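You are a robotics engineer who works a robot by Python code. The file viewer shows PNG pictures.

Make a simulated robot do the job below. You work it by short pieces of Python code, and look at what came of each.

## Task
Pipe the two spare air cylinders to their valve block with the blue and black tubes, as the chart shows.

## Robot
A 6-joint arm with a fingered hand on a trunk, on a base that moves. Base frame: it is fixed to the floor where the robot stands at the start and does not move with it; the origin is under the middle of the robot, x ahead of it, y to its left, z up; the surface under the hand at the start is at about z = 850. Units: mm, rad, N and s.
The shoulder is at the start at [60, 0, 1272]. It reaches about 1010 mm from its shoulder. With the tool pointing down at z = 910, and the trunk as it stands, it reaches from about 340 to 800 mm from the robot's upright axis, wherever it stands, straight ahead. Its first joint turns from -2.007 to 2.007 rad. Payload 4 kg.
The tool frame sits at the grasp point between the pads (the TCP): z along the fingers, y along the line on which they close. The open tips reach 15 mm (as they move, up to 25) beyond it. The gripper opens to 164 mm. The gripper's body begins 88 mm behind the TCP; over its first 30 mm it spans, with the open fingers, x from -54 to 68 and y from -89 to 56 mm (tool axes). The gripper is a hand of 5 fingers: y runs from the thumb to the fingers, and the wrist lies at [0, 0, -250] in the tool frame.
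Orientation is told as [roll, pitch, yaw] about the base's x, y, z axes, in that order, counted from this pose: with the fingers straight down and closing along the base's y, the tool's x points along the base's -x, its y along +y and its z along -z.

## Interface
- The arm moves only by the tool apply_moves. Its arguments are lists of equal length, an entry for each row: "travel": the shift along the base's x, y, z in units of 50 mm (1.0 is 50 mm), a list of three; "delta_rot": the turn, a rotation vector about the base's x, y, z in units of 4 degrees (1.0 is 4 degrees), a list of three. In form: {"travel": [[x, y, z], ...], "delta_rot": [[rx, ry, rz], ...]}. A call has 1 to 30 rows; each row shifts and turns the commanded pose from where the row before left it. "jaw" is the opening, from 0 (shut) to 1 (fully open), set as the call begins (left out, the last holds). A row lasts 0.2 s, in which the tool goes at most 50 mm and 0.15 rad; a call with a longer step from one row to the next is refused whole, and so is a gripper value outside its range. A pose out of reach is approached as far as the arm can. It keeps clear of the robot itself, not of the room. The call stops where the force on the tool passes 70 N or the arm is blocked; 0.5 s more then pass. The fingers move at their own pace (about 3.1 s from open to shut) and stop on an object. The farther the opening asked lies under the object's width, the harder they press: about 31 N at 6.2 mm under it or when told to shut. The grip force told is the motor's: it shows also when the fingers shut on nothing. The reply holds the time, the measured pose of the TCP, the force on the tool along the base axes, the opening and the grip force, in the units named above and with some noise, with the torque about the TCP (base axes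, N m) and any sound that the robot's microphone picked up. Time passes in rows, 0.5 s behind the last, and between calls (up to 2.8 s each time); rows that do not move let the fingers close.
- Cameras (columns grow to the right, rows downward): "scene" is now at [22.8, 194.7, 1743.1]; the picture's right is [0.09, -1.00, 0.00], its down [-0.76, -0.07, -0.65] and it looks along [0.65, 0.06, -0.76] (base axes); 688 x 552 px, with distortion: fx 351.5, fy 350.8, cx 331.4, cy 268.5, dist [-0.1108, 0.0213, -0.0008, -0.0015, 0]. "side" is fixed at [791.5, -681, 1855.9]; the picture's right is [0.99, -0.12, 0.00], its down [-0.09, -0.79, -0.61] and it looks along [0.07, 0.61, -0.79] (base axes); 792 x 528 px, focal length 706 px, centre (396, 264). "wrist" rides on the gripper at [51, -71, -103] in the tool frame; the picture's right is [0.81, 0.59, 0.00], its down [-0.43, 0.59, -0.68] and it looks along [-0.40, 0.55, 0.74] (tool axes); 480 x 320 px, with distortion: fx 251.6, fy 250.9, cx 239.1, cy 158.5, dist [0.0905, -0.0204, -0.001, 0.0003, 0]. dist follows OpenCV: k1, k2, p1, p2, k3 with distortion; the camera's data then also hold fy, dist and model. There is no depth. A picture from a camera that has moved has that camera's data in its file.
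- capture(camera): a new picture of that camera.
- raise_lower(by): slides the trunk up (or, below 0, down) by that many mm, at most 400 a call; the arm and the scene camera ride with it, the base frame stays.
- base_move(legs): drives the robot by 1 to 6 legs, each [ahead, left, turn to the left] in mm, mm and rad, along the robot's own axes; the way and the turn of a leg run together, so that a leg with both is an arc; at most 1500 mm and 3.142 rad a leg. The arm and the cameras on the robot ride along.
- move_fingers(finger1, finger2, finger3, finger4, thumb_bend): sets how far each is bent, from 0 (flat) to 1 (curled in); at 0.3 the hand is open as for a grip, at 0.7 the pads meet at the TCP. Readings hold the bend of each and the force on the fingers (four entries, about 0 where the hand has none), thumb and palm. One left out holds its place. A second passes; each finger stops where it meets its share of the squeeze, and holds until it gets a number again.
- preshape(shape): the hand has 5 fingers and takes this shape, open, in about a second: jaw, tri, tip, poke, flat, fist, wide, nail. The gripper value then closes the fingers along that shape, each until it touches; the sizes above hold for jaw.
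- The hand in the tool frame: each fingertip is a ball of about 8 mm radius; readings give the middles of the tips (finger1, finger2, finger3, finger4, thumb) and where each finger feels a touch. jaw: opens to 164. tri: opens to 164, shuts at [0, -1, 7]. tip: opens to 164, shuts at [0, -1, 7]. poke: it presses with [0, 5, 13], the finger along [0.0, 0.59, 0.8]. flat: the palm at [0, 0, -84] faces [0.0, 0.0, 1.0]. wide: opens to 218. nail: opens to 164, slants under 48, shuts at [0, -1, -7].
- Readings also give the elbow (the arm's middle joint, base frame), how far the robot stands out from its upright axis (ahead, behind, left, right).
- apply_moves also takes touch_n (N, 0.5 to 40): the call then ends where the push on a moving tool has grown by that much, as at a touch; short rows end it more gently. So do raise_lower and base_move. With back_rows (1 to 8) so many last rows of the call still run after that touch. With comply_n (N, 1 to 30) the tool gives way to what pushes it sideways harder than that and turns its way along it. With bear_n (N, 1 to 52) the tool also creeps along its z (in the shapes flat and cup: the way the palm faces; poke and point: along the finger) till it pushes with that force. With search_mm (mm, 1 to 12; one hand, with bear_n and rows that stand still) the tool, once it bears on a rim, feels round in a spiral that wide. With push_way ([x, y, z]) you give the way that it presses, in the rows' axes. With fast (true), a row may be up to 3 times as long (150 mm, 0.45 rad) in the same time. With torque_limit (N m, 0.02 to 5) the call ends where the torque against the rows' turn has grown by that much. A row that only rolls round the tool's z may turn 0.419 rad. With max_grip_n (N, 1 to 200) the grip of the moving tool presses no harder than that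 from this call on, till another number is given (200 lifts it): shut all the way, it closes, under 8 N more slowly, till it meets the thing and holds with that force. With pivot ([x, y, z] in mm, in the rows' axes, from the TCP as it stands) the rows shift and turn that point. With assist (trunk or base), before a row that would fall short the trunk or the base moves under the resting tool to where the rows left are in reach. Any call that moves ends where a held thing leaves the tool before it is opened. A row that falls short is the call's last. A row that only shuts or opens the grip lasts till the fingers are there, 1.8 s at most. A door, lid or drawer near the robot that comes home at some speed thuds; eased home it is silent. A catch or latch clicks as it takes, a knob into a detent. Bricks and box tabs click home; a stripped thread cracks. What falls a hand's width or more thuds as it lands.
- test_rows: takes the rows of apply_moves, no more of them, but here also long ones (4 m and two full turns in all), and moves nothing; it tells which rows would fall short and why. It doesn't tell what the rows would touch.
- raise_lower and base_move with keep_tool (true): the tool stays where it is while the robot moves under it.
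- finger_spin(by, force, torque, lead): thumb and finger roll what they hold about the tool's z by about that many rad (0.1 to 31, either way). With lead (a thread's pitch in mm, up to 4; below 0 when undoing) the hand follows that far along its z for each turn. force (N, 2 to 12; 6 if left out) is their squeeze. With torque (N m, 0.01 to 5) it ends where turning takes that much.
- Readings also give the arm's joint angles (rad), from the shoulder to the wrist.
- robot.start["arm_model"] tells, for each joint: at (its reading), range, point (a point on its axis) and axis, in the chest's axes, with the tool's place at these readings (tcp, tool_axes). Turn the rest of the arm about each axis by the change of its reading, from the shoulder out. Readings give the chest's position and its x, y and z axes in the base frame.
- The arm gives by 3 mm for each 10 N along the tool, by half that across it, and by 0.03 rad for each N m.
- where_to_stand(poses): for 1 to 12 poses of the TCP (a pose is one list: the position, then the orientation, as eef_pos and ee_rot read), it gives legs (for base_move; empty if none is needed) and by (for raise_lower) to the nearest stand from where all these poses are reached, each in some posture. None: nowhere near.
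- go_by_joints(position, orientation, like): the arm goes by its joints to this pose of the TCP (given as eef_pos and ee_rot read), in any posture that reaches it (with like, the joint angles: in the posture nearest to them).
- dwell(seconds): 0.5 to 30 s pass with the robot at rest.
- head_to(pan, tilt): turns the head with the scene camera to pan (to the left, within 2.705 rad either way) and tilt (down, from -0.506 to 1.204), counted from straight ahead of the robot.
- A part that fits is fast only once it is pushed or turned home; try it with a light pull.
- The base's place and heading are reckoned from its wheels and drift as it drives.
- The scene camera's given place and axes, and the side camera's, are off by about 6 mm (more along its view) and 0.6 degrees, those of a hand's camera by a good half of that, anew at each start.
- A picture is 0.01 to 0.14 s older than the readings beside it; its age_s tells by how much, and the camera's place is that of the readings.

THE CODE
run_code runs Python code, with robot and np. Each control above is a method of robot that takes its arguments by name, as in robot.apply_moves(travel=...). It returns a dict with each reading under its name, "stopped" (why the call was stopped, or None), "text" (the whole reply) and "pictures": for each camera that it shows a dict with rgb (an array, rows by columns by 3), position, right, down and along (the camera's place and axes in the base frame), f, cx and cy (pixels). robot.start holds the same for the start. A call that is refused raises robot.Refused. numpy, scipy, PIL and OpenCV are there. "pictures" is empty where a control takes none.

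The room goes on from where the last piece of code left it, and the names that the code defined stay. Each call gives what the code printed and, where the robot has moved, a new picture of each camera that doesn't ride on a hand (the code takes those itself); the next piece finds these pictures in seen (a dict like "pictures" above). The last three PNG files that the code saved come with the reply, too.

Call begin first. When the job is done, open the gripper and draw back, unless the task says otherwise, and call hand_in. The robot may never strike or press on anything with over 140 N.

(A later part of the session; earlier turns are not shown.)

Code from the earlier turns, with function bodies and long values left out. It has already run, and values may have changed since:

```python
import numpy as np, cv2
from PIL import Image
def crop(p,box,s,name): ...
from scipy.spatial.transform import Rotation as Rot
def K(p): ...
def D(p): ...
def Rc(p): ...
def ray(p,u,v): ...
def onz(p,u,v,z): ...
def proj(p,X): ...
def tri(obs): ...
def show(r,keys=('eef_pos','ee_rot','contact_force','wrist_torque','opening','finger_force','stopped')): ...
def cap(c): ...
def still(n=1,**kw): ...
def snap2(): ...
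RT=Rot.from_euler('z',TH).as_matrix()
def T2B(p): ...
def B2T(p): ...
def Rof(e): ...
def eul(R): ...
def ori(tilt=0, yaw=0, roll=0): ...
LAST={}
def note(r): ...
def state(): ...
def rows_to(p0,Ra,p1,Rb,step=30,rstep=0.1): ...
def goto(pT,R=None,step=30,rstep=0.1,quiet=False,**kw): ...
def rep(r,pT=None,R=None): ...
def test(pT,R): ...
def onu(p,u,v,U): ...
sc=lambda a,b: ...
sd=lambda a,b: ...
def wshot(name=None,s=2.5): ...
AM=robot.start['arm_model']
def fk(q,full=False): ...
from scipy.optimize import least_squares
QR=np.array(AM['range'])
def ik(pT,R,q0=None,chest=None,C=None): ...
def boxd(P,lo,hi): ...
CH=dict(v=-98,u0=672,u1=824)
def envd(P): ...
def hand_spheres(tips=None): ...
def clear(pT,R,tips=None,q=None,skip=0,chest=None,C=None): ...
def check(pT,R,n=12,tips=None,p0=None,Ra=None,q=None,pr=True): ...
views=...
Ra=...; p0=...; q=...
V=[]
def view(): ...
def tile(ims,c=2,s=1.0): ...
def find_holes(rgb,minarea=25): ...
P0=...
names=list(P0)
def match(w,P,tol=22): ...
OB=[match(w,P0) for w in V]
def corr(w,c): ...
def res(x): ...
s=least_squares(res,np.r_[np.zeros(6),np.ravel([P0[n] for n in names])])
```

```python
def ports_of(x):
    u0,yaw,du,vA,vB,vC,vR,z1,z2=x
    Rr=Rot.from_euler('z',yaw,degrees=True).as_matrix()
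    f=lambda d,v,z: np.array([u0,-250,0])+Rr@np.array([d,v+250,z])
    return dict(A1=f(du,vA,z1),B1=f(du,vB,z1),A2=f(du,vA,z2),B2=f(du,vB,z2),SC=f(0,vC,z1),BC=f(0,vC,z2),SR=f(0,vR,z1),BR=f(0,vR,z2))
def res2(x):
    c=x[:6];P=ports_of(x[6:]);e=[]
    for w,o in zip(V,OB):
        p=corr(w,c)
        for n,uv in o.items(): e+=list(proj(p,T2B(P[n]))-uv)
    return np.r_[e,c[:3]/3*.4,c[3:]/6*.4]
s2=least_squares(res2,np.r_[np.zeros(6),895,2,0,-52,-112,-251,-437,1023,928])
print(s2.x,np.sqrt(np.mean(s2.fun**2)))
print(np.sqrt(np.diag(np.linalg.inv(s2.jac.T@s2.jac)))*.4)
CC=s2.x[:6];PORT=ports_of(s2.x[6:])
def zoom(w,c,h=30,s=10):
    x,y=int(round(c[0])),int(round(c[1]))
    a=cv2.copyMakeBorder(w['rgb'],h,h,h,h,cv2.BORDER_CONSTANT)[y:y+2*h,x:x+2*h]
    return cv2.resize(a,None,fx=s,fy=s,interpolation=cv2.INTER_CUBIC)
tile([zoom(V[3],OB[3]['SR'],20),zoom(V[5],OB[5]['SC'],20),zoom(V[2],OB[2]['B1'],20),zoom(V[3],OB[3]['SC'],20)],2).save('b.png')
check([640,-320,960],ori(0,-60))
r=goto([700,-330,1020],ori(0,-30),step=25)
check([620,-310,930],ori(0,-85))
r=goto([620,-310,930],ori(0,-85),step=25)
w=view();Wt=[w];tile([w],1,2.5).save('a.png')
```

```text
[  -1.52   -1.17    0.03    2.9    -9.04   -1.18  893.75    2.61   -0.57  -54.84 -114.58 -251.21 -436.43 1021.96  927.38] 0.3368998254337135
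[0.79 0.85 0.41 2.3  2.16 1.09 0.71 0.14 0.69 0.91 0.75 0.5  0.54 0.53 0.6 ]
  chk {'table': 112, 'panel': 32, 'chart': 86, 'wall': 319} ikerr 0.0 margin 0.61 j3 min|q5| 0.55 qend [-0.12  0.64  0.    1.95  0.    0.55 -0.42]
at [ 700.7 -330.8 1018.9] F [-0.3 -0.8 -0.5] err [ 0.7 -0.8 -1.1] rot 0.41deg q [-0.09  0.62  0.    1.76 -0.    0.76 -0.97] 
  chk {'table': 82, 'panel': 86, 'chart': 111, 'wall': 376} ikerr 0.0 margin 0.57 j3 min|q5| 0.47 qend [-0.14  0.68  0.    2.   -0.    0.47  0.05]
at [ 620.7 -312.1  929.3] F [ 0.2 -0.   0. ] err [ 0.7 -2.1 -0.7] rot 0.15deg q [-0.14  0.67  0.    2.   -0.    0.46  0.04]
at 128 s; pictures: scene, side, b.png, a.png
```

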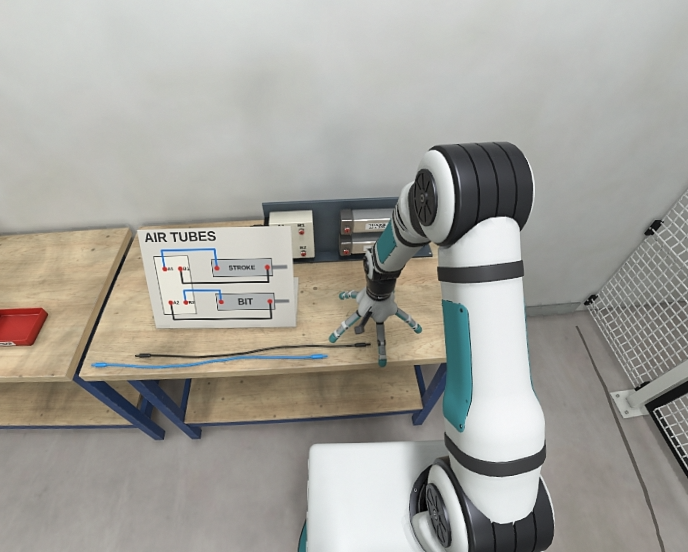

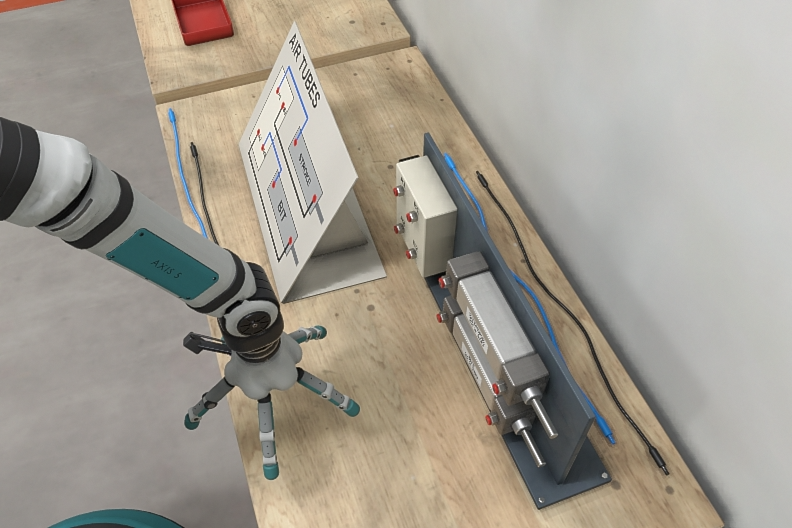

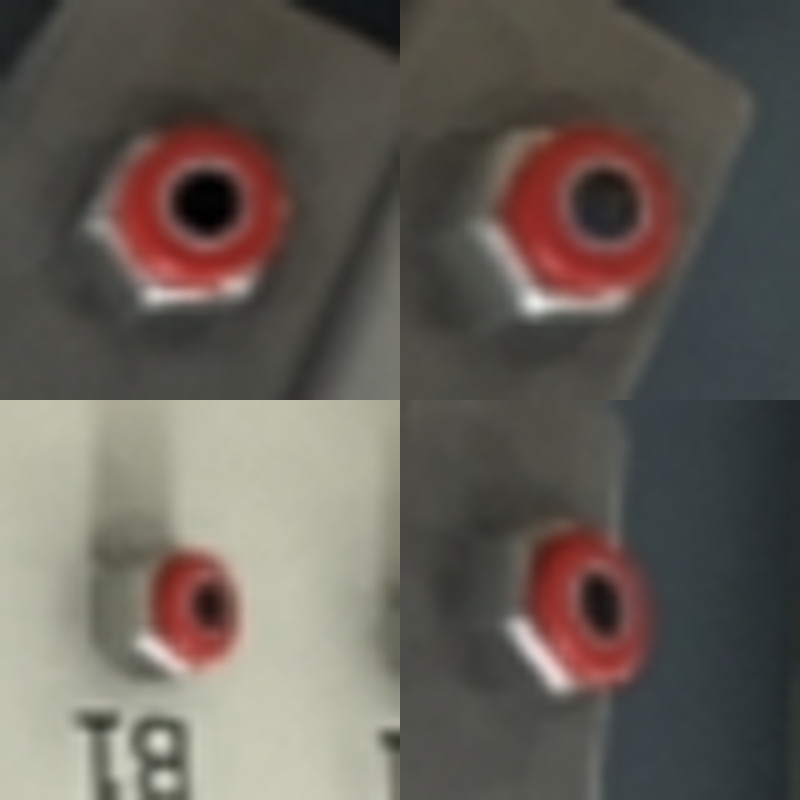

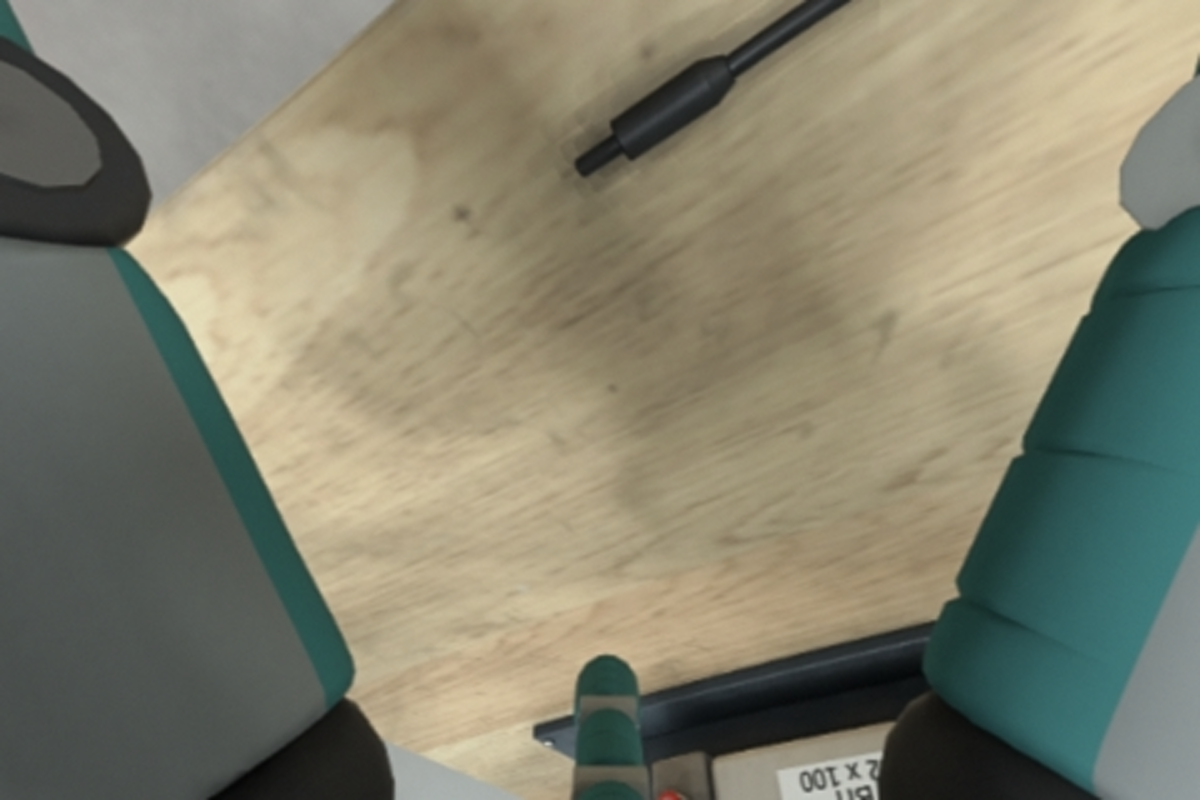

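```python
CAMP=np.array([51.0,-70.9,-103.2])
_r=np.array([np.cos(np.radians(36)),np.sin(np.radians(36)),0]);_a=np.array([-39.83,54.78,73.59]);_a-=_r*(_r@_a);_a/=np.linalg.norm(_a)
CAMM=np.array([_r,np.cross(_a,_r),_a])
def toolpose(w):
    U,_,Vt=np.linalg.svd(Rc(w).T@CAMM);R=U@Vt
    return w['position']-R@CAMP,R
def pose():
    p,R=toolpose(cap('wrist'));return B2T(p),R
def goto(pT,R=None,step=30,rstep=0.1,quiet=False,**kw):
    p0,Ra=pose()
    if R is None: R=Ra
    tr,dr=rows_to(T2B(p0),Ra,T2B(pT),R,step,rstep)
    for i in range(0,len(tr),30):
        r=note(robot.apply_moves(travel=tr[i:i+30],delta_rot=dr[i:i+30],**kw))
        if r['stopped']: break
    if not quiet: rep(r,pT,R)
    return r
def rep(r,pT=None,R=None):
    p,Ra=pose(); s='at %s F %s'%(p.round(1),B2T(r['contact_force']).round(1))
    if pT is not None: s+=' err %s rot %.2fdeg'%((p-pT).round(1),np.degrees(Rot.from_matrix(Ra@R.T).magnitude()))
    print(s,'q',np.round(r['joint angles'],2),'STOP '+str(r['stopped']) if r['stopped'] else '')
    for l in r['text'].split('\n'):
        if any(k in l.lower() for k in('sound','heard','click','short','thud','microphone')): print('   >>',l)
r=goto([600,-290,890],ori(0,-85),step=15);Wt.append(view())
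check([630,-290,900],ori(0,-20))
r=goto([630,-290,900],ori(0,-20),step=15);Wt.append(view())
tile(Wt[1:],1,2.5).save('a.png')
```

```text
at [ 598.7 -290.3  892.5] F [0.8 0.3 0.5] err [-1.3 -0.3  2.5] rot 0.15deg q [-0.19  0.74  0.    2.04 -0.    0.36  0.09] 
  chk {'table': 44, 'panel': 157, 'chart': 85, 'wall': 447} ikerr 0.0 margin 0.54 j3 min|q5| 0.37 qend [-0.18  0.77  0.    1.93  0.    0.44 -1.05]
at [ 629.  -290.6  898.5] F [-0.3  0.4  0.6] err [-1.  -0.6 -1.5] rot 0.37deg q [-0.18  0.77  0.    1.94 -0.01  0.44 -1.04]
at 133 s; pictures: scene, side, a.png
```

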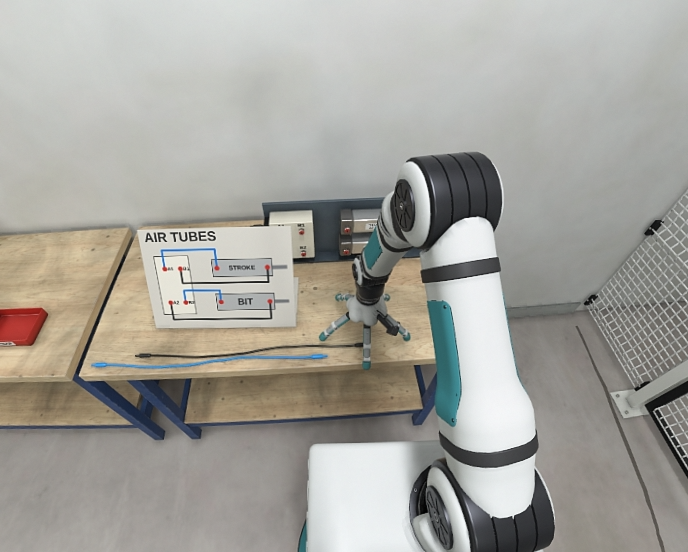

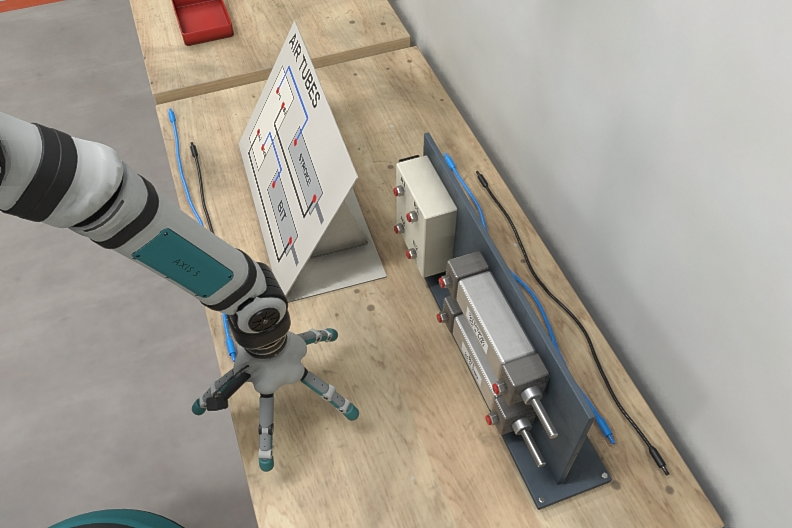

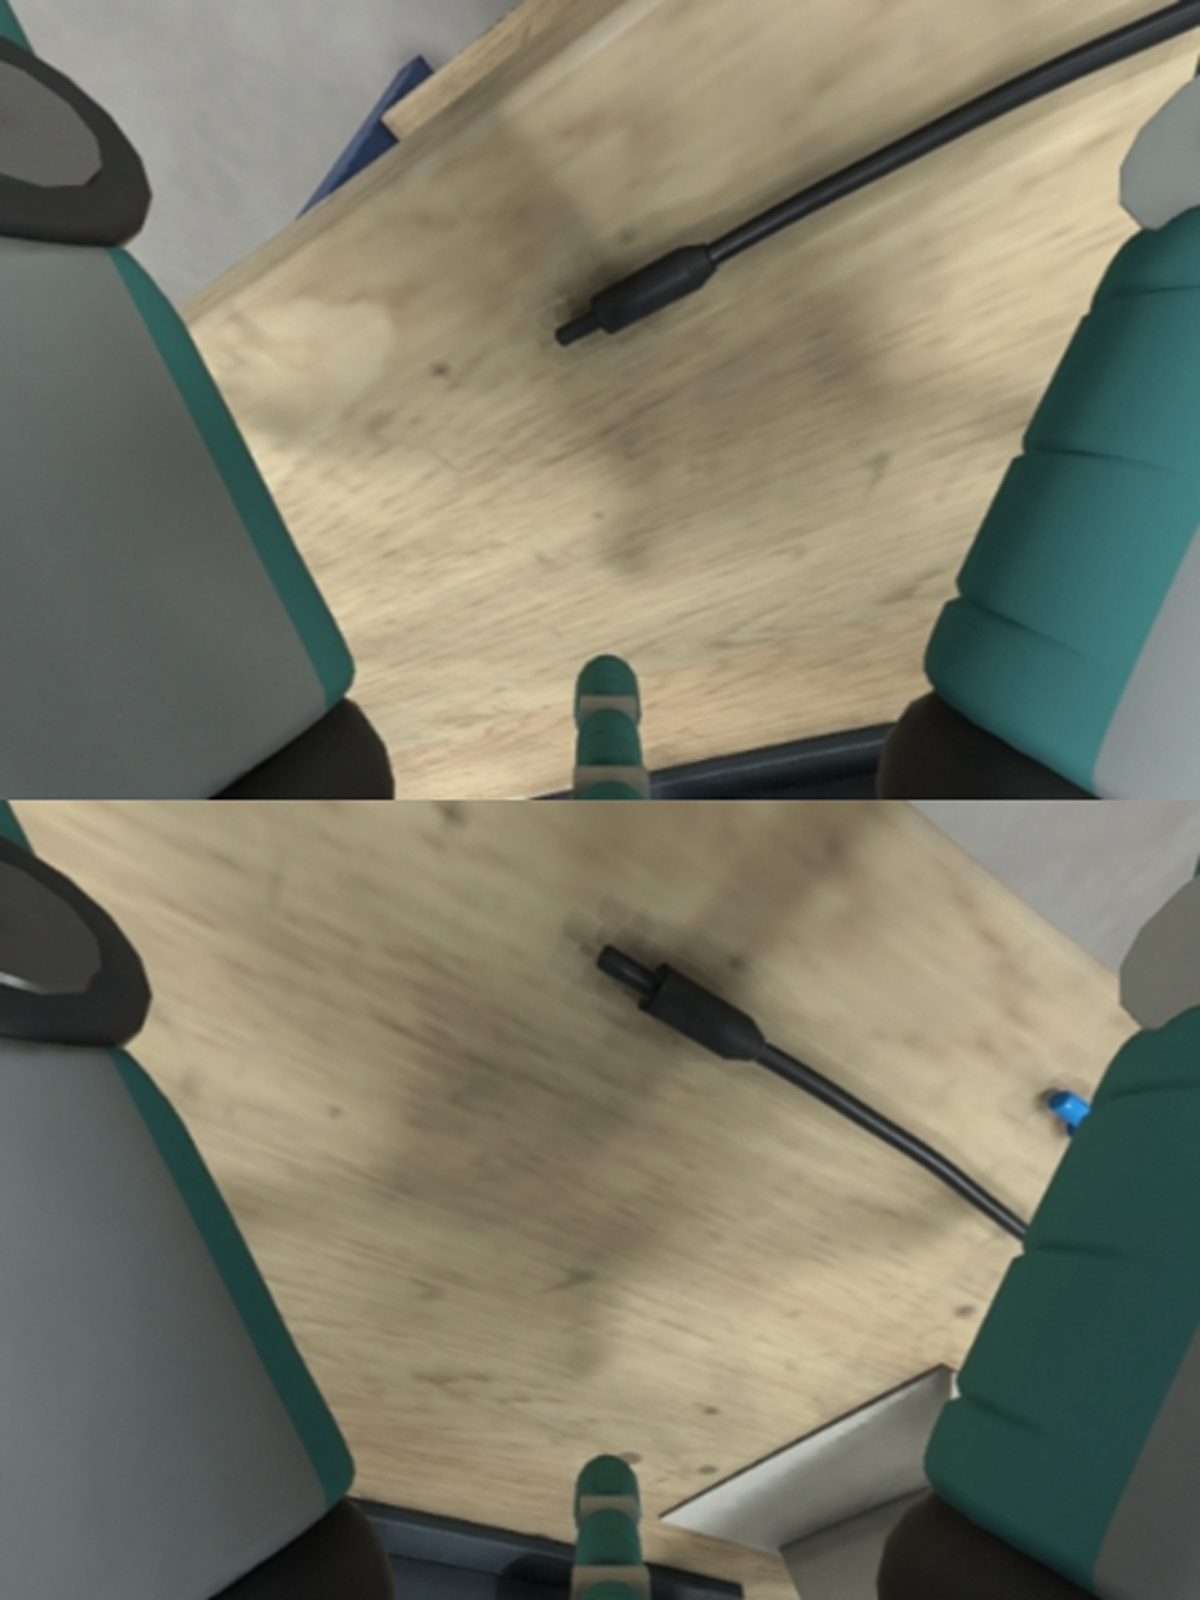

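```python
from scipy import ndimage as ndi
def rays(p,UV):
    x=cv2.undistortPointsIter(np.array(UV,float).reshape(-1,1,2),K(p),D(p),None,None,(3,30,1e-9))[:,0]
    d=np.c_[x,np.ones(len(x))]@Rc(p);d/=np.linalg.norm(d,axis=1)[:,None]
    return B2T(p['position']),d@RT
def polysdf(a,r,poly):
    # poly: profile points (axial, radius), from the axis back to the axis
    d=np.full(a.shape,1e9)
    for (a0,r0),(a1,r1) in zip(poly[:-1],poly[1:]):
        ex,ey=a1-a0,r1-r0;t=np.clip(((a-a0)*ex+(r-r0)*ey)/(ex*ex+ey*ey+1e-12),0,1)
        d=np.minimum(d,np.hypot(a-a0-t*ex,r-r0-t*ey))
    pa=np.array([p[0] for p in poly]);pr=np.array([p[1] for p in poly])
    ins=(r<np.interp(a,pa+np.arange(len(pa))*1e-6,pr,left=-1,right=-1))
    return np.where(ins,-d,d)
def profile(g):
    r1,L1,r2,L2,L3,r3,r0=g
    return [(0,0),(0,r1),(L1,r1),(L1,r2),(L1+L2,r2),(L1+L2+L3,r3),(L1+L2+L3,r0),(90,r0),(90,0)]
def raysdf(o,d,tip,ax,g):
    # ax: unit vector pointing out of the tip
    b=-ax;w0=o-tip;db=d@b;t0=(db*(w0@b)-d@w0)/(1-db**2)
    t=t0[:,None]+np.linspace(-9,9,73)[None]
    X=w0+t[...,None]*d[:,None,:];a=X@b;r=np.linalg.norm(X-a[...,None]*b,axis=-1)
    return polysdf(a,r,profile(g)).min(1)
def dirv(yaw,pit): 
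    y,p=np.radians([yaw,pit]);return np.array([np.cos(y)*np.cos(p),np.sin(y)*np.cos(p),np.sin(p)])
def contour_of(score,s=4):
    up=cv2.resize(score.astype(np.float32),None,fx=s,fy=s,interpolation=cv2.INTER_CUBIC)
    cs,_=cv2.findContours((up>0).astype(np.uint8),cv2.RETR_EXTERNAL,cv2.CHAIN_APPROX_NONE)
    cs=[c[:,0] for c in cs if len(c)>60]
    return (np.vstack(cs)[::3]+.5)/s-.5 if cs else np.zeros((0,2))
def black_score(rgb):
    a=rgb.astype(float);bg=ndi.grey_closing(a[...,0],size=(5,5));loc=ndi.maximum_filter(ndi.gaussian_filter(a[...,0],.7),7)
    return (0.5*(np.maximum(loc,90)+40)-a[...,0])
def near(pts,A,B,h):
    e=B-A;t=np.clip((pts-A)@e/(e@e),-1,1);ok=(t<1)
    t=np.clip(t,0,1);return pts[ok&(np.linalg.norm(pts-A-t[:,None]*e,axis=1)<h)]
ends=[((580,168),(770,50)),((560,338),(760,232)),((605,157),(810,278))]
CT=[]
for w,(A,B) in zip(Wt,ends):
    A=np.array(A)/2.5;B=np.array(B)/2.5
    pts=near(contour_of(black_score(w['rgb'])),A,B,14);CT.append(rays(corr(w,CC),pts)+(pts,))
tip0,e=tri([(corr(w,CC),*(np.array(en[0])/2.5-.3)) for w,en in zip(Wt,ends)]);tip0=B2T(tip0);print(tip0,e)
def rs(x): return np.concatenate([raysdf(o,d,x[:3],dirv(*x[3:5]),x[5:]) for o,d,_ in CT])
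s3=least_squares(rs,np.r_[tip0,-85,0,3,12,6,24,8,4,3],loss='soft_l1',f_scale=.3,diff_step=1e-4)
print(s3.x,np.std(s3.fun))
def drawfit(w,tip,ax,g,h=60,s=6,pts=None,c=None):
    p=corr(w,CC)
    if c is None:c=proj(p,T2B(tip-ax*22))
    im=zoom(w,c,h,s).copy();x0,y0=int(round(c[0]))-h,int(round(c[1]))-h
    f=lambda uv:((np.array(uv)-[x0,y0]+.5)*s-.5)
    e1=np.cross(ax,[0,0,1.]);e1/=np.linalg.norm(e1);e2=np.cross(ax,e1);an=np.linspace(0,2*np.pi,24)
    for a,r in profile(g)[1:6]:
        X=tip-ax*a+r*(np.cos(an)[:,None]*e1+np.sin(an)[:,None]*e2)
        cv2.polylines(im,[f(proj(p,X@RT.T)).round().astype(np.int32)],True,(255,255,0),1)
    if pts is not None:
        for q in f(pts): cv2.circle(im,(int(q[0]),int(q[1])),1,(255,0,0),-1)
    return im
tile([drawfit(w,s3.x[:3],dirv(*s3.x[3:5]),s3.x[5:],50,6,c[2]) for w,c in zip(Wt,CT)],2).save('a.png')
```

```text
[ 603.3  -306.27  863.36] [0.69, 0.77, 1.42]
[ 604.29 -306.54  860.3   -82.05  -11.3     3.66   13.66    6.45    6.57   21.4     4.85    2.41] 1.101953386197166
at 133 s; pictures: a.png
```

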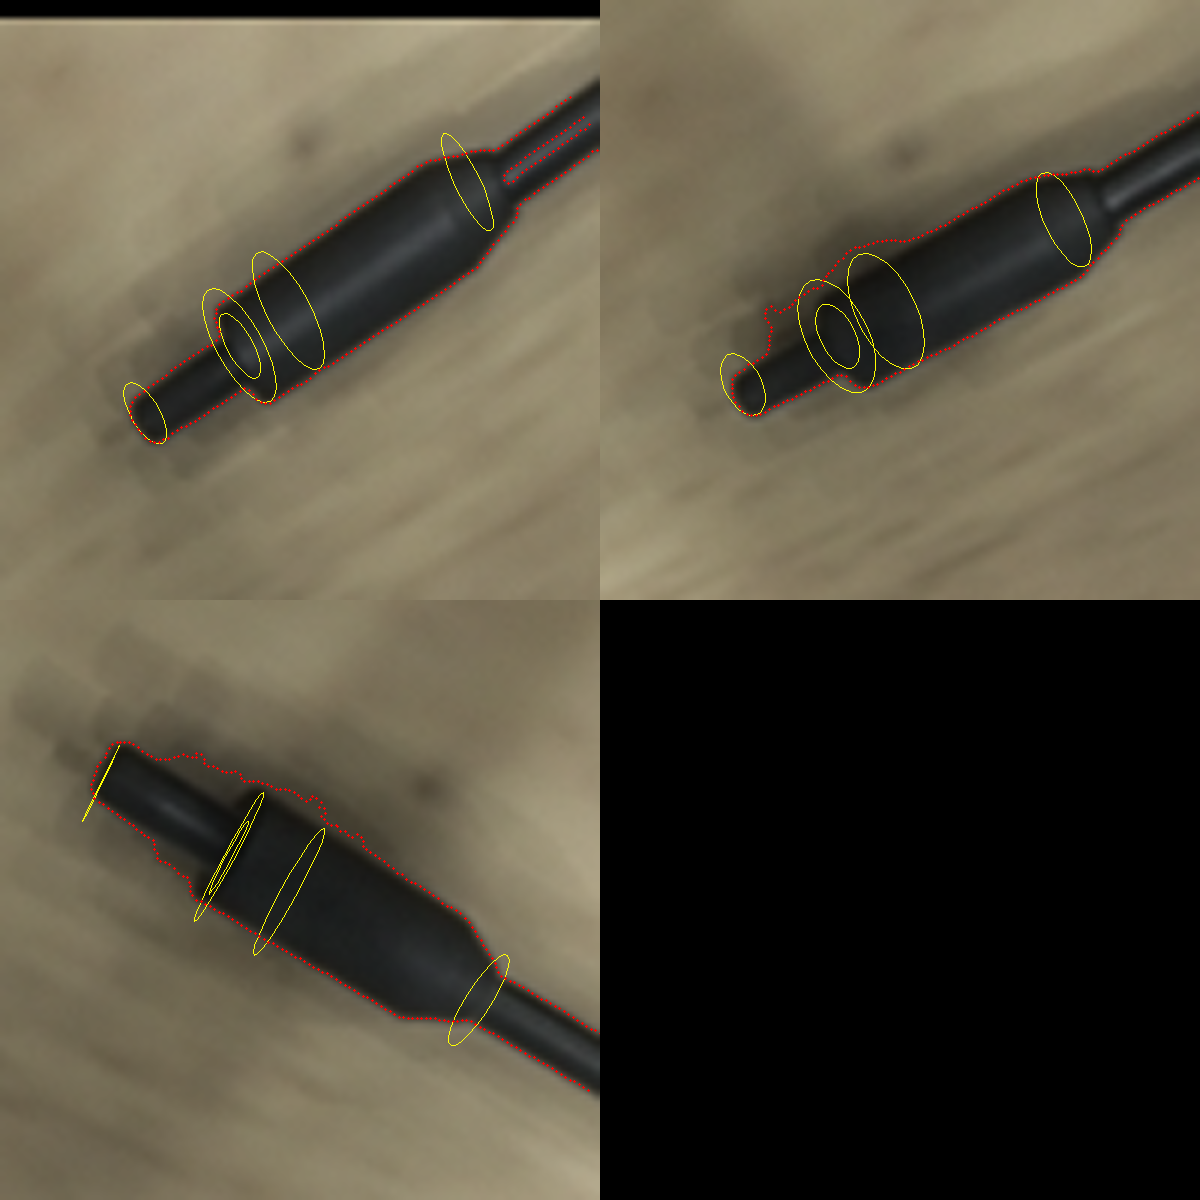

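```python
def black_score(rgb):
    a=rgb.astype(float);c=a[...,0]-a[...,2]
    s=a[...,0]*0.35+c
    loc=ndi.maximum_filter(ndi.gaussian_filter(s,.7),5)
    return 0.5*(np.maximum(loc,38)+10)-s
def lsq(f,x0,steps,**kw):
    x0=np.array(x0,float);steps=np.array(steps,float)
    def jac(x):
        J=[]
        for i in range(len(x)):
            d=np.zeros(len(x));d[i]=steps[i];J.append((f(x+d)-f(x-d))/(2*steps[i]))
        return np.array(J).T
    return least_squares(f,x0,jac,x_scale=steps,max_nfev=40,**kw)
CT=[]
for w,(A,B) in zip(Wt,ends):
    A=np.array(A)/2.5;B=np.array(B)/2.5
    pts=near(contour_of(black_score(w['rgb'])),A,B,14);CT.append(rays(corr(w,CC),pts)+(pts,))
s3=lsq(rs,np.r_[tip0,-82,0,3,12,5.7,23,6,3.5,2.5],[.1,.1,.1,.3,.3,.1,.2,.1,.2,.2,.1,.1],loss='soft_l1',f_scale=.3)
print(s3.x,np.std(s3.fun))
tile([drawfit(w,s3.x[:3],dirv(*s3.x[3:5]),s3.x[5:],50,6,c[2]) for w,c in zip(Wt,CT)],2).save('a.png')
for obs in ([(461,213),(440,370),(335,311)],[(646,52),(628,235),(736,163)]):
    X,e=tri([(corr(w,CC),*(np.array(o)/2.5-.3)) for w,o in zip(Wt,obs)]);print(B2T(X),e)
```

```text
[ 604.05 -306.67  863.1   -84.71   -4.43    2.6    13.65    5.37   24.43    5.4     3.88    2.49] 0.9745071980965824
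[ 592.43 -326.33  912.14] [10.69, 23.5, 33.89]
[ 590.05 -278.72  856.16] [0.75, 0.96, 1.42]
at 133 s; pictures: a.png
```

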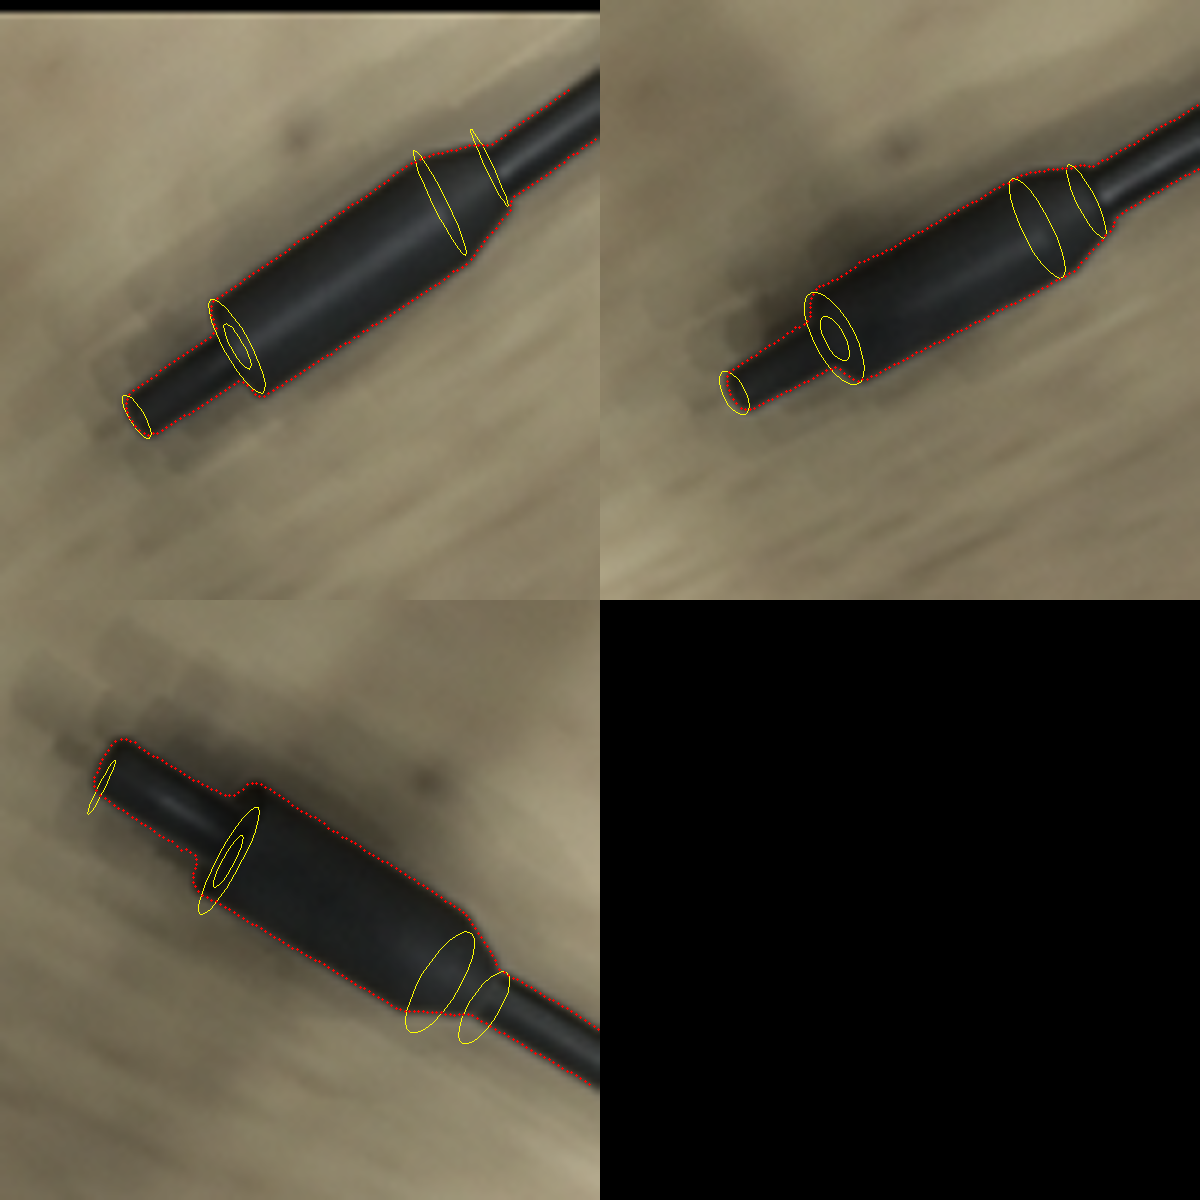

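```python
def res3(x):
    c=x[:6];P=ports_of(x[6:15]);e=[]
    for w,o in zip(V,OB):
        p=corr(w,c)
        for n,uv in o.items(): e+=list(proj(p,T2B(P[n]))-uv)
    y=x[15:]
    for w,ct in zip(Wt,CT):
        o,d=rays(corr(w,c),ct[2][::3]);e+=list(raysdf(o,d,y[:3],dirv(*y[3:5]),y[5:]))
    return np.r_[e,c[:3]/3*.4,c[3:]/6*.4]
s4=lsq(res3,np.r_[s2.x,s3.x],[.1]*3+[.5]*3+[.1]*9+[.1,.1,.1,.3,.3,.1,.2,.1,.2,.2,.1,.1],loss='soft_l1',f_scale=.5)
print(s4.x[:6],s4.x[6:15],s4.x[15:]);print(np.std(s4.fun[:60]),np.std(s4.fun[60:]))
for w in Wt+V: 
    p,R=toolpose(w);print(p-w['eef'],Rot.from_matrix(R@w['R'].T).as_rotvec()*1000)
```

```text
[ -4.38  -0.13   0.65   0.08 -13.76  -1.57] [ 895.24    2.65   -0.89  -54.88 -115.06 -251.76 -437.32 1022.11  927.28] [ 604.17 -308.66  862.46  -86.73   -0.77    2.67   13.11    5.46   24.66    5.53    3.41    2.6 ]
0.37952794224947595 0.13859364760364584
[ 0.47  1.47 -1.18] [-1.69 -1.56  0.39]
[2.1  0.34 1.68] [-1.81  1.33  1.33]
[-0.31  1.71  0.16] [-0.75  1.47 -0.29]
[-0.66 -1.15  1.74] [ 0.59 -0.97  0.14]
[-0.48 -0.11 -0.25] [0.77 0.82 1.34]
[ 0.57  0.72 -0.87] [-2.09 -0.26 -0.13]
[-0.    1.54 -0.05] [ 1.14 -1.28 -0.95]
[-0.46 -0.88  0.52] [ 1.44  0.17 -1.56]
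[-0.18  0.33 -1.04] [-0.03 -0.22 -1.75]
at 133 s; pictures: none, as the robot has not moved
```

```python
CC=s4.x[:6];PORT=ports_of(s4.x[6:15]);G=np.array([2.7,13.1,5.5,24.7,5.5,3.4,2.6])
print({k:v.round(1) for k,v in PORT.items()})
r=goto([680,-330,1020],ori(0,-20),step=25)
def fingers(wait=0.6,**kw):
    r=note(robot.move_fingers(**kw))
    if wait: r=note(robot.dwell(seconds=wait))
    return r
def frep(r): print('bend',r['bend'],'tips',r['fingertips'],'ff',r['finger forces'],'grip',r['finger_force'],'open',r['opening'])
robot.preshape(shape='poke');r=note(robot.dwell(seconds=2.5));frep(r)
r=fingers(finger2=0.58,thumb_bend=0.58,wait=1);frep(r)
r=fingers(finger1=1.0,wait=1.5);frep(r)
a=[cap('wrist'),None]
r=fingers(finger2=0.67,thumb_bend=0.67,wait=1);frep(r)
a[1]=cap('wrist');tile(a,1,2).save('a.png')
s=cap('side');c=proj(s,LAST['eef_pos']);Image.fromarray(zoom(s,c-[0,40],110,4)).save('b.png')
```

```text
{'A1': array([ 885.3,  -55.1, 1022.1]), 'B1': array([ 888.1, -115.2, 1022.1]), 'A2': array([885.3, -55.1, 927.3]), 'B2': array([ 888.1, -115.2,  927.3]), 'SC': array([ 895.3, -251.8, 1022.1]), 'BC': array([ 895.3, -251.8,  927.3]), 'SR': array([ 903.9, -437.1, 1022.1]), 'BR': array([ 903.9, -437.1,  927.3])}
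at [ 679.8 -327.6 1021.9] F [ 0.2 -0.9 -0.6] err [-0.2  2.4  1.9] rot 0.42deg q [-0.09  0.57  0.    1.83  0.01  0.73 -1.15] 
bend [0.75, 0.75, 0.76, 0.75, 0.84] tips [[26.1, -8.4, -31.2], [16.0, 21.2, -31.7], [-15.2, 22.1, -32.3], [-26.6, -7.5, -32.1], [0.6, 0.2, 6.4]] ff [0.0, 0.0, 0.1, 0.1, 0.0, 0.0] grip 0.0 open 0.0
bend [0.75, 0.68, 0.76, 0.75, 0.58] tips [[26.1, -8.4, -31.2], [13.1, 17.8, -5.0], [-15.2, 22.1, -32.3], [-26.6, -7.5, -32.1], [0.2, -32.2, 5.3]] ff [0.1, 0.0, 0.1, 0.0, 0.0, 0.0] grip 0.1 open 36.2
bend [1.0, 0.57, 0.76, 0.75, 0.57] tips [[-20.2, 7.5, -46.5], [19.6, 28.0, 6.2], [-15.2, 22.1, -32.3], [-26.6, -7.5, -32.1], [0.7, -32.9, 6.0]] ff [0.0, 0.0, 0.1, 0.0, 0.0, 0.0] grip 0.1 open 54.2
bend [1.0, 0.67, 0.76, 0.75, 0.69] tips [[-20.2, 7.5, -46.5], [7.6, 11.6, 7.2], [-15.2, 22.1, -32.3], [-26.6, -7.5, -32.1], [-0.2, -12.4, 5.6]] ff [0.0, 0.1, 0.0, 0.1, 0.1, 0.0] grip 0.0 open 45.0
at 145 s; pictures: scene, side, a.png, b.png
```

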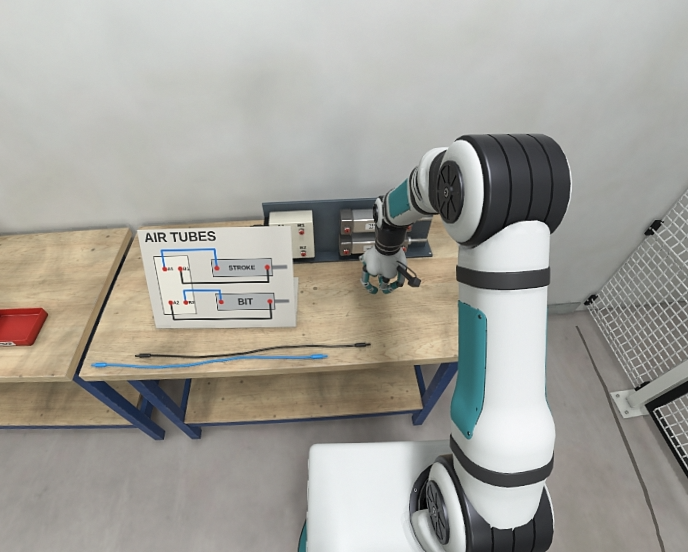

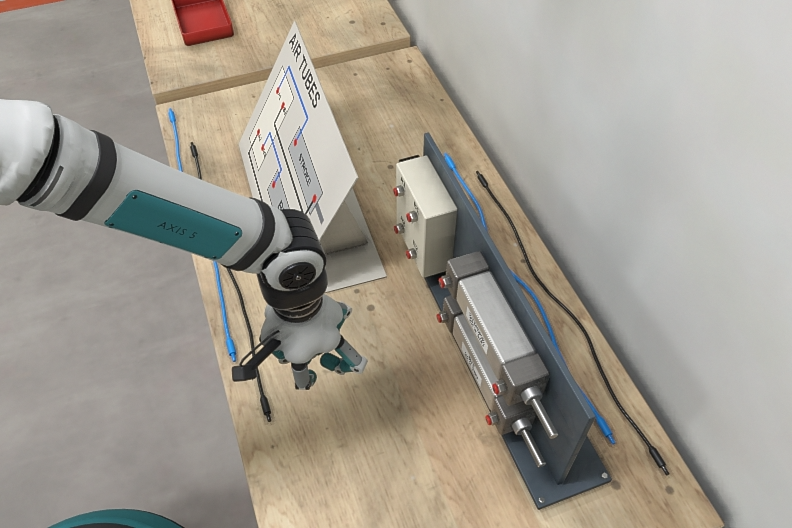

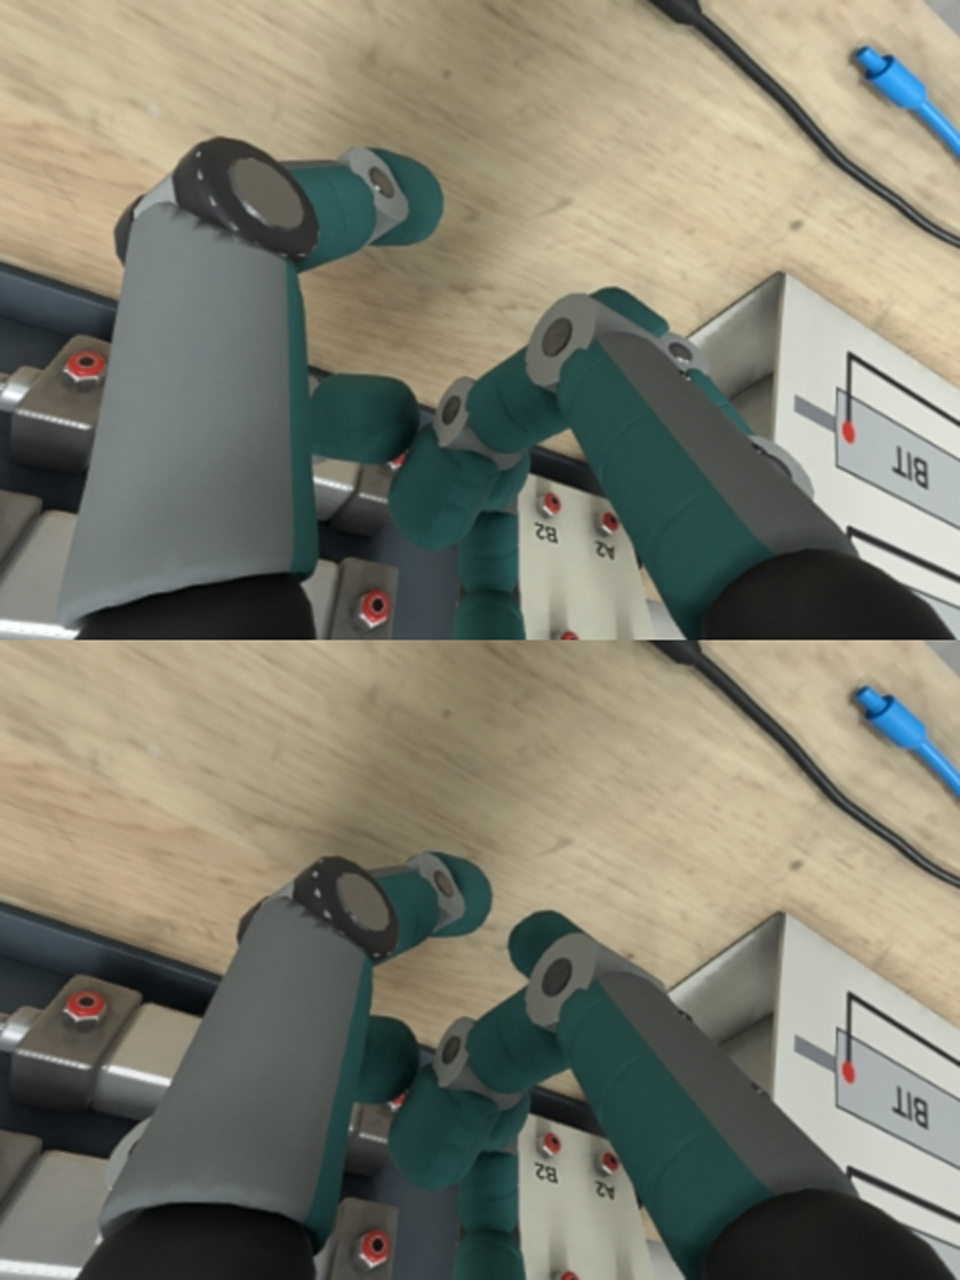

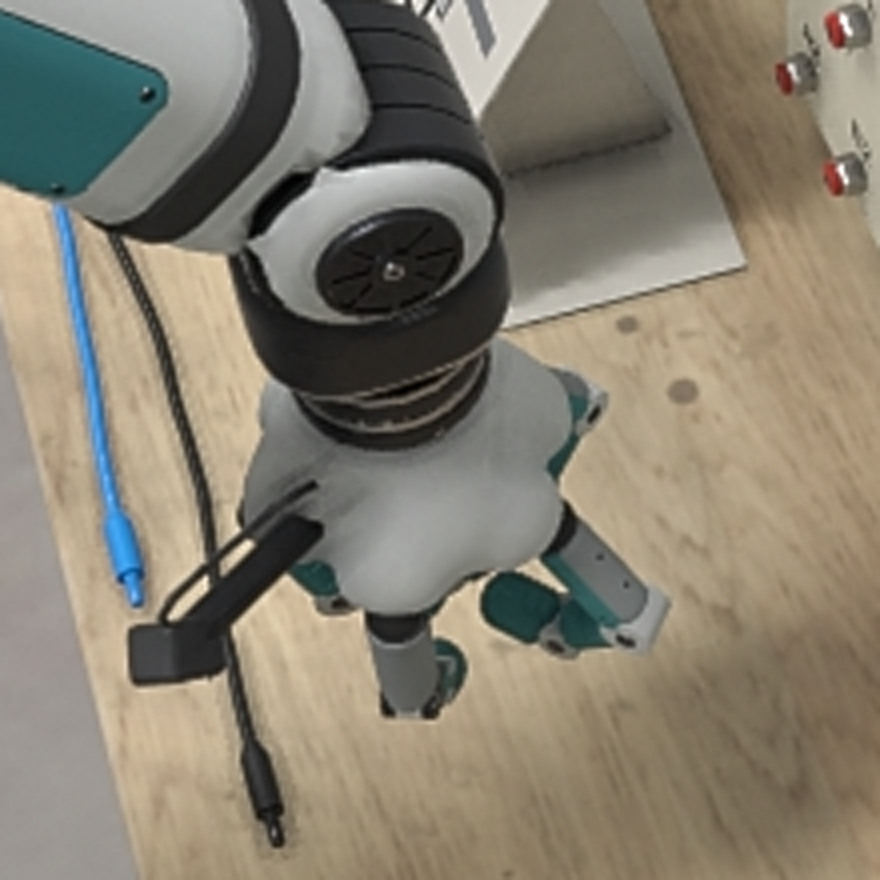

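```python
def oriF(tilt=35,yaw=0,roll=0): return ori(tilt,yaw,roll)@Rot.from_euler('z',198,degrees=True).as_matrix()
GP=np.array([4.2,-1.4,6.3])   # pinch point in the tool frame
def tcp_for(gT,R,g=None): return np.array(gT,float)-RT.T@R@(GP if g is None else g)
def chest_at(u,v,dz,hd=0):
    return T2B([u,v,1272+dz]),RT@Rot.from_euler('z',hd,degrees=True).as_matrix()
def ik_all(pT,R,chest,C):
    out=[]
    for s5,s6 in ((0,.6),(0,-.6),(1.5,.6),(-1.5,.6),(1.5,-.6),(-1.5,-.6)):
        q,e=ik(pT,R,[0,.7,0,1.8,s5,s6,0],chest,C)
        if e>1: continue
        for j in(4,5,6): q[j]=(q[j]+np.pi)%(2*np.pi)-np.pi
        if not any(np.allclose(q,o,atol=.02) for o in out): out.append(q)
    return out
def marg(q): m=np.minimum(q-QR[:,0],QR[:,1]-q);m[2]=9;return m.min()
print(B2T(LAST['chest position']))
TIPS=LAST['fingertips']
for dz in (-200,-350):
    ch,C=chest_at(120,-370,dz)
    print('dz',dz)
    L=[('vpick',[603,-283,864],oriF(0,93)),('vlay',[760,-430,864],oriF(0,180)),('vlay2',[760,-430,864],oriF(0,0)),('tpick',[760,-430,864],oriF(35,0)),('tpickL',[600,100,864],oriF(35,90))]
    for n,rl in (('BR',0),('SR',0),('BC',0),('SC',0),('B2',20),('B1',20),('A2',55),('A1',55)): L.append((n,PORT[n]-[15,0,0],oriF(35,2.6,rl)))
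    for n,g,R in L:
        p=tcp_for(g,R);qs=[q for q in ik_all(p,R,ch,C) if abs(q[4])<2.2]
        print(n,[(q.round(2).tolist(),round(marg(q),2)) for q in qs],clear(p,R,TIPS,qs[0] if qs else None,chest=ch,C=C))
```

```text
[  97.62 -370.03 1273.  ]
dz -200
vpick [([-0.19, 0.29, 0.0, 2.14, -0.0, 0.72, 0.46], np.float64(0.43))] {'table': 5, 'panel': 231, 'chart': 163, 'wall': 521}
vlay [([0.1, 0.64, 0.0, 1.57, -0.0, 0.93, -1.36], np.float64(0.49))] {'table': 5, 'panel': 54, 'chart': 269, 'wall': 344}
vlay2 [([0.1, 0.62, 0.0, 1.61, -0.0, 0.91, 1.78], np.float64(0.5))] {'table': 5, 'panel': 43, 'chart': 260, 'wall': 333}
tpick [([0.14, 0.4, 0.0, 2.14, 1.61, 0.08, 0.16], np.float64(0.43))] {'table': 5, 'panel': 122, 'chart': 251, 'wall': 412}
tpickL [([-0.65, 0.59, 0.0, 1.81, 1.0, 0.57, 0.15], np.float64(0.75)), ([-0.65, 0.59, 0.0, 1.81, -2.14, -0.57, -2.99], np.float64(0.01))] {'table': 5, 'panel': 235, 'chart': 16, 'wall': 524}
BR [([0.13, 0.56, 0.0, 1.67, 0.31, 0.33, 1.44], np.float64(0.88))] {'table': 68, 'panel': -4, 'chart': 267, 'wall': 286}
SR [([0.13, 0.44, 0.0, 1.59, 0.2, 0.51, 1.56], np.float64(0.75))] {'table': 163, 'panel': 3, 'chart': 267, 'wall': 286}
BC [([-0.2, 0.56, 0.0, 1.67, -0.29, 0.32, 2.29], np.float64(0.71))] {'table': 68, 'panel': 4, 'chart': 92, 'wall': 294}
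SC [([-0.2, 0.44, 0.0, 1.6, -0.19, 0.51, 2.18], np.float64(0.75))] {'table': 163, 'panel': 11, 'chart': 93, 'wall': 294}
B2 [([-0.31, 0.61, 0.0, 1.63, 0.49, 0.25, 1.83], np.float64(0.92))] {'table': 54, 'panel': 11, 'chart': 5, 'wall': 299}
B1 [([-0.31, 0.48, 0.0, 1.56, 0.29, 0.43, 2.05], np.float64(0.8))] {'table': 149, 'panel': 18, 'chart': -9, 'wall': 299}
A2 [([-0.25, 0.72, 0.0, 1.67, 1.9, 0.61, 0.76], np.float64(0.81)), ([-0.25, 0.72, 0.0, 1.67, -1.24, -0.61, -2.38], np.float64(0.62))] {'table': 28, 'panel': 9, 'chart': 3, 'wall': 298}
A1 [([-0.25, 0.56, 0.0, 1.66, 1.65, 0.57, 1.06], np.float64(0.84)), ([-0.25, 0.56, 0.0, 1.66, -1.5, -0.57, -2.08], np.float64(0.84))] {'table': 123, 'panel': 13, 'chart': -6, 'wall': 298}
dz -350
vpick [([-0.2, 0.05, 0.0, 2.0, -0.0, 1.09, 0.46], np.float64(0.32))] {'table': 5, 'panel': 231, 'chart': 163, 'wall': 521}
vlay [([0.1, 0.47, 0.0, 1.44, -0.0, 1.23, -1.36], np.float64(0.18))] {'table': 5, 'panel': 54, 'chart': 269, 'wall': 344}
vlay2 [([0.1, 0.45, 0.0, 1.48, -0.0, 1.22, 1.78], np.float64(0.2))] {'table': 5, 'panel': 43, 'chart': 260, 'wall': 333}
tpick [([0.14, 0.12, 0.0, 2.06, 0.21, 0.37, 1.57], np.float64(0.43))] {'table': 5, 'panel': 122, 'chart': 251, 'wall': 412}
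tpickL [([-0.65, 0.36, 0.0, 1.74, 0.7, 0.78, 0.52], np.float64(0.63))] {'table': 5, 'panel': 235, 'chart': 16, 'wall': 524}
BR [([0.13, 0.39, 0.0, 1.52, 0.17, 0.63, 1.61], np.float64(0.71))] {'table': 68, 'panel': -4, 'chart': 267, 'wall': 286}
SR [([0.13, 0.35, 0.0, 1.34, 0.13, 0.85, 1.65], np.float64(0.56))] {'table': 163, 'panel': 3, 'chart': 267, 'wall': 286}
BC [([-0.2, 0.39, 0.0, 1.53, -0.15, 0.63, 2.14], np.float64(0.7))] {'table': 68, 'panel': 4, 'chart': 92, 'wall': 294}
SC [([-0.2, 0.35, 0.0, 1.35, -0.12, 0.85, 2.09], np.float64(0.57))] {'table': 163, 'panel': 11, 'chart': 93, 'wall': 294}
B2 [([-0.31, 0.43, 0.0, 1.5, 0.23, 0.54, 2.11], np.float64(0.75))] {'table': 54, 'panel': 11, 'chart': 5, 'wall': 299}
B1 [([-0.32, 0.39, 0.0, 1.32, 0.17, 0.76, 2.18], np.float64(0.66))] {'table': 149, 'panel': 18, 'chart': -9, 'wall': 299}
A2 [([-0.25, 0.48, 0.0, 1.62, 1.47, 0.57, 1.27], np.float64(0.8)), ([-0.25, 0.48, 0.0, 1.62, -1.67, -0.57, -1.87], np.float64(0.8))] {'table': 28, 'panel': 9, 'chart': 3, 'wall': 298}
A1 [([-0.25, 0.39, 0.0, 1.5, 1.18, 0.62, 1.62], np.float64(0.71)), ([-0.25, 0.39, 0.0, 1.5, -1.96, -0.62, -1.52], np.float64(0.71))] {'table': 123, 'panel': 13, 'chart': -6, 'wall': 298}
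at 145 s; pictures: none, as the robot has not moved
```

```python
r=note(robot.raise_lower(by=-280,keep_tool=True));rep(r);print(B2T(r['chest position']))
robot.head_to(pan=-0.2,tilt=0.7)
r=fingers(finger2=0.6,thumb_bend=0.6,wait=0.6)
R=oriF(0,93)
check([700,-400,930],R)
r=goto([700,-400,930],R,step=25,rstep=.1)
r=goto([700,-400,885],R,step=15)
def mv(dT,n=None,step=5,rot=None,quiet=False,hold=0,**kw):
    dT=np.array(dT,float)
    rv=np.zeros(3) if rot is None else np.array(rot,float)
    if n is None:n=int(max(1,np.ceil(np.linalg.norm(dT)/step),np.ceil(np.linalg.norm(rv)/4)))
    r=note(robot.apply_moves(travel=[(T2B(dT)/n/50).tolist()]*n+[[0,0,0]]*hold,delta_rot=[(T2B(rv)/n/4).tolist()]*n+[[0,0,0]]*hold,**kw))
    if not quiet: rep(r)
    return r
r=mv([0,0,-28],step=1,touch_n=2.5)
print(r['text'])
```

```text
at [ 679.  -327.9 1022.1] F [ 0.2  0.7 -0.5] q [-0.09  0.24  0.    1.56  0.    1.34 -1.14] 
[  97.83 -369.97  993.4 ]
  chk {'table': 64, 'panel': 114, 'chart': 185, 'wall': 404} ikerr 0.0 margin 0.10 j5 min|q5| 1.15 qend [ 0.04  0.36  0.    1.64 -0.    1.15  0.21]
at [ 701.6 -401.8  930.1] F [-0.  -0.6  0.2] err [ 1.6 -1.8  0.1] rot 0.60deg q [ 0.04  0.36  0.    1.64 -0.    1.16  0.2 ] 
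at [ 700.  -396.7  885.1] F [ 0.2 -0.6 -0.6] err [0.  3.3 0.1] rot 0.13deg q [0.04 0.39 0.   1.7  0.   1.05 0.21] 
at [ 699.5 -397.   867. ] F [ 0.7 -0.9  2.6] q [0.04 0.42 0.   1.72 0.   1.   0.21] STOP stopped in row 23: the force on the tool changed by as much as was asked; the commanded pose now lies on the row's line, as far along as the tool got
clock: 162.5
eef_pos: [764.8, -251.8, 866.1]
ee_rot: [0.005, 0.002, -1.638]
contact_force: [0.9, -0.7, 2.6]
wrist_torque: [0.02, -0.04, -0.03]
opening: 48.3
finger_force: 2.0
shape: fingers
bend: [1.0, 0.6, 0.76, 0.75, 0.61]
finger forces: [0.0, 2.9, 0.0, 0.1, 0.0, 0.0]
fingertips: [[-20.2, 7.5, -46.5], [17.0, 23.2, 7.5], [-15.2, 22.1, -32.3], [-26.6, -7.5, -32.1], [0.8, -25.2, 4.0]]
touch: [-, [15.5, 22.8, 15.4], -, -, -]
joint angles: [0.04, 0.415, 0.0, 1.717, 0.003, 1.004, 0.213]
elbow: [402.9, -305.5, 1300.8]
joints allow a turn about the tool's z of: [2.793, -3.142]
trunk travel left (down, up): [-521.0, 469.0]
robot x, y, heading: [165.6, -345.7, 0.191]
stands out: [671.0, 323.0, 312.0, 320.0]
chest position: [168.8, -343.9, 993.4]
chest axes: [[0.9827, 0.1854, -0.0013], [-0.1854, 0.9827, -0.0007], [0.0012, 0.0009, 1.0]]
head pan, tilt: [-0.201, 0.698]
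stopped in row 23: the force on the tool changed by as much as was asked; the commanded pose now lies on the row's line, as far along as the tool got
at 162 s; pictures: scene, side
```

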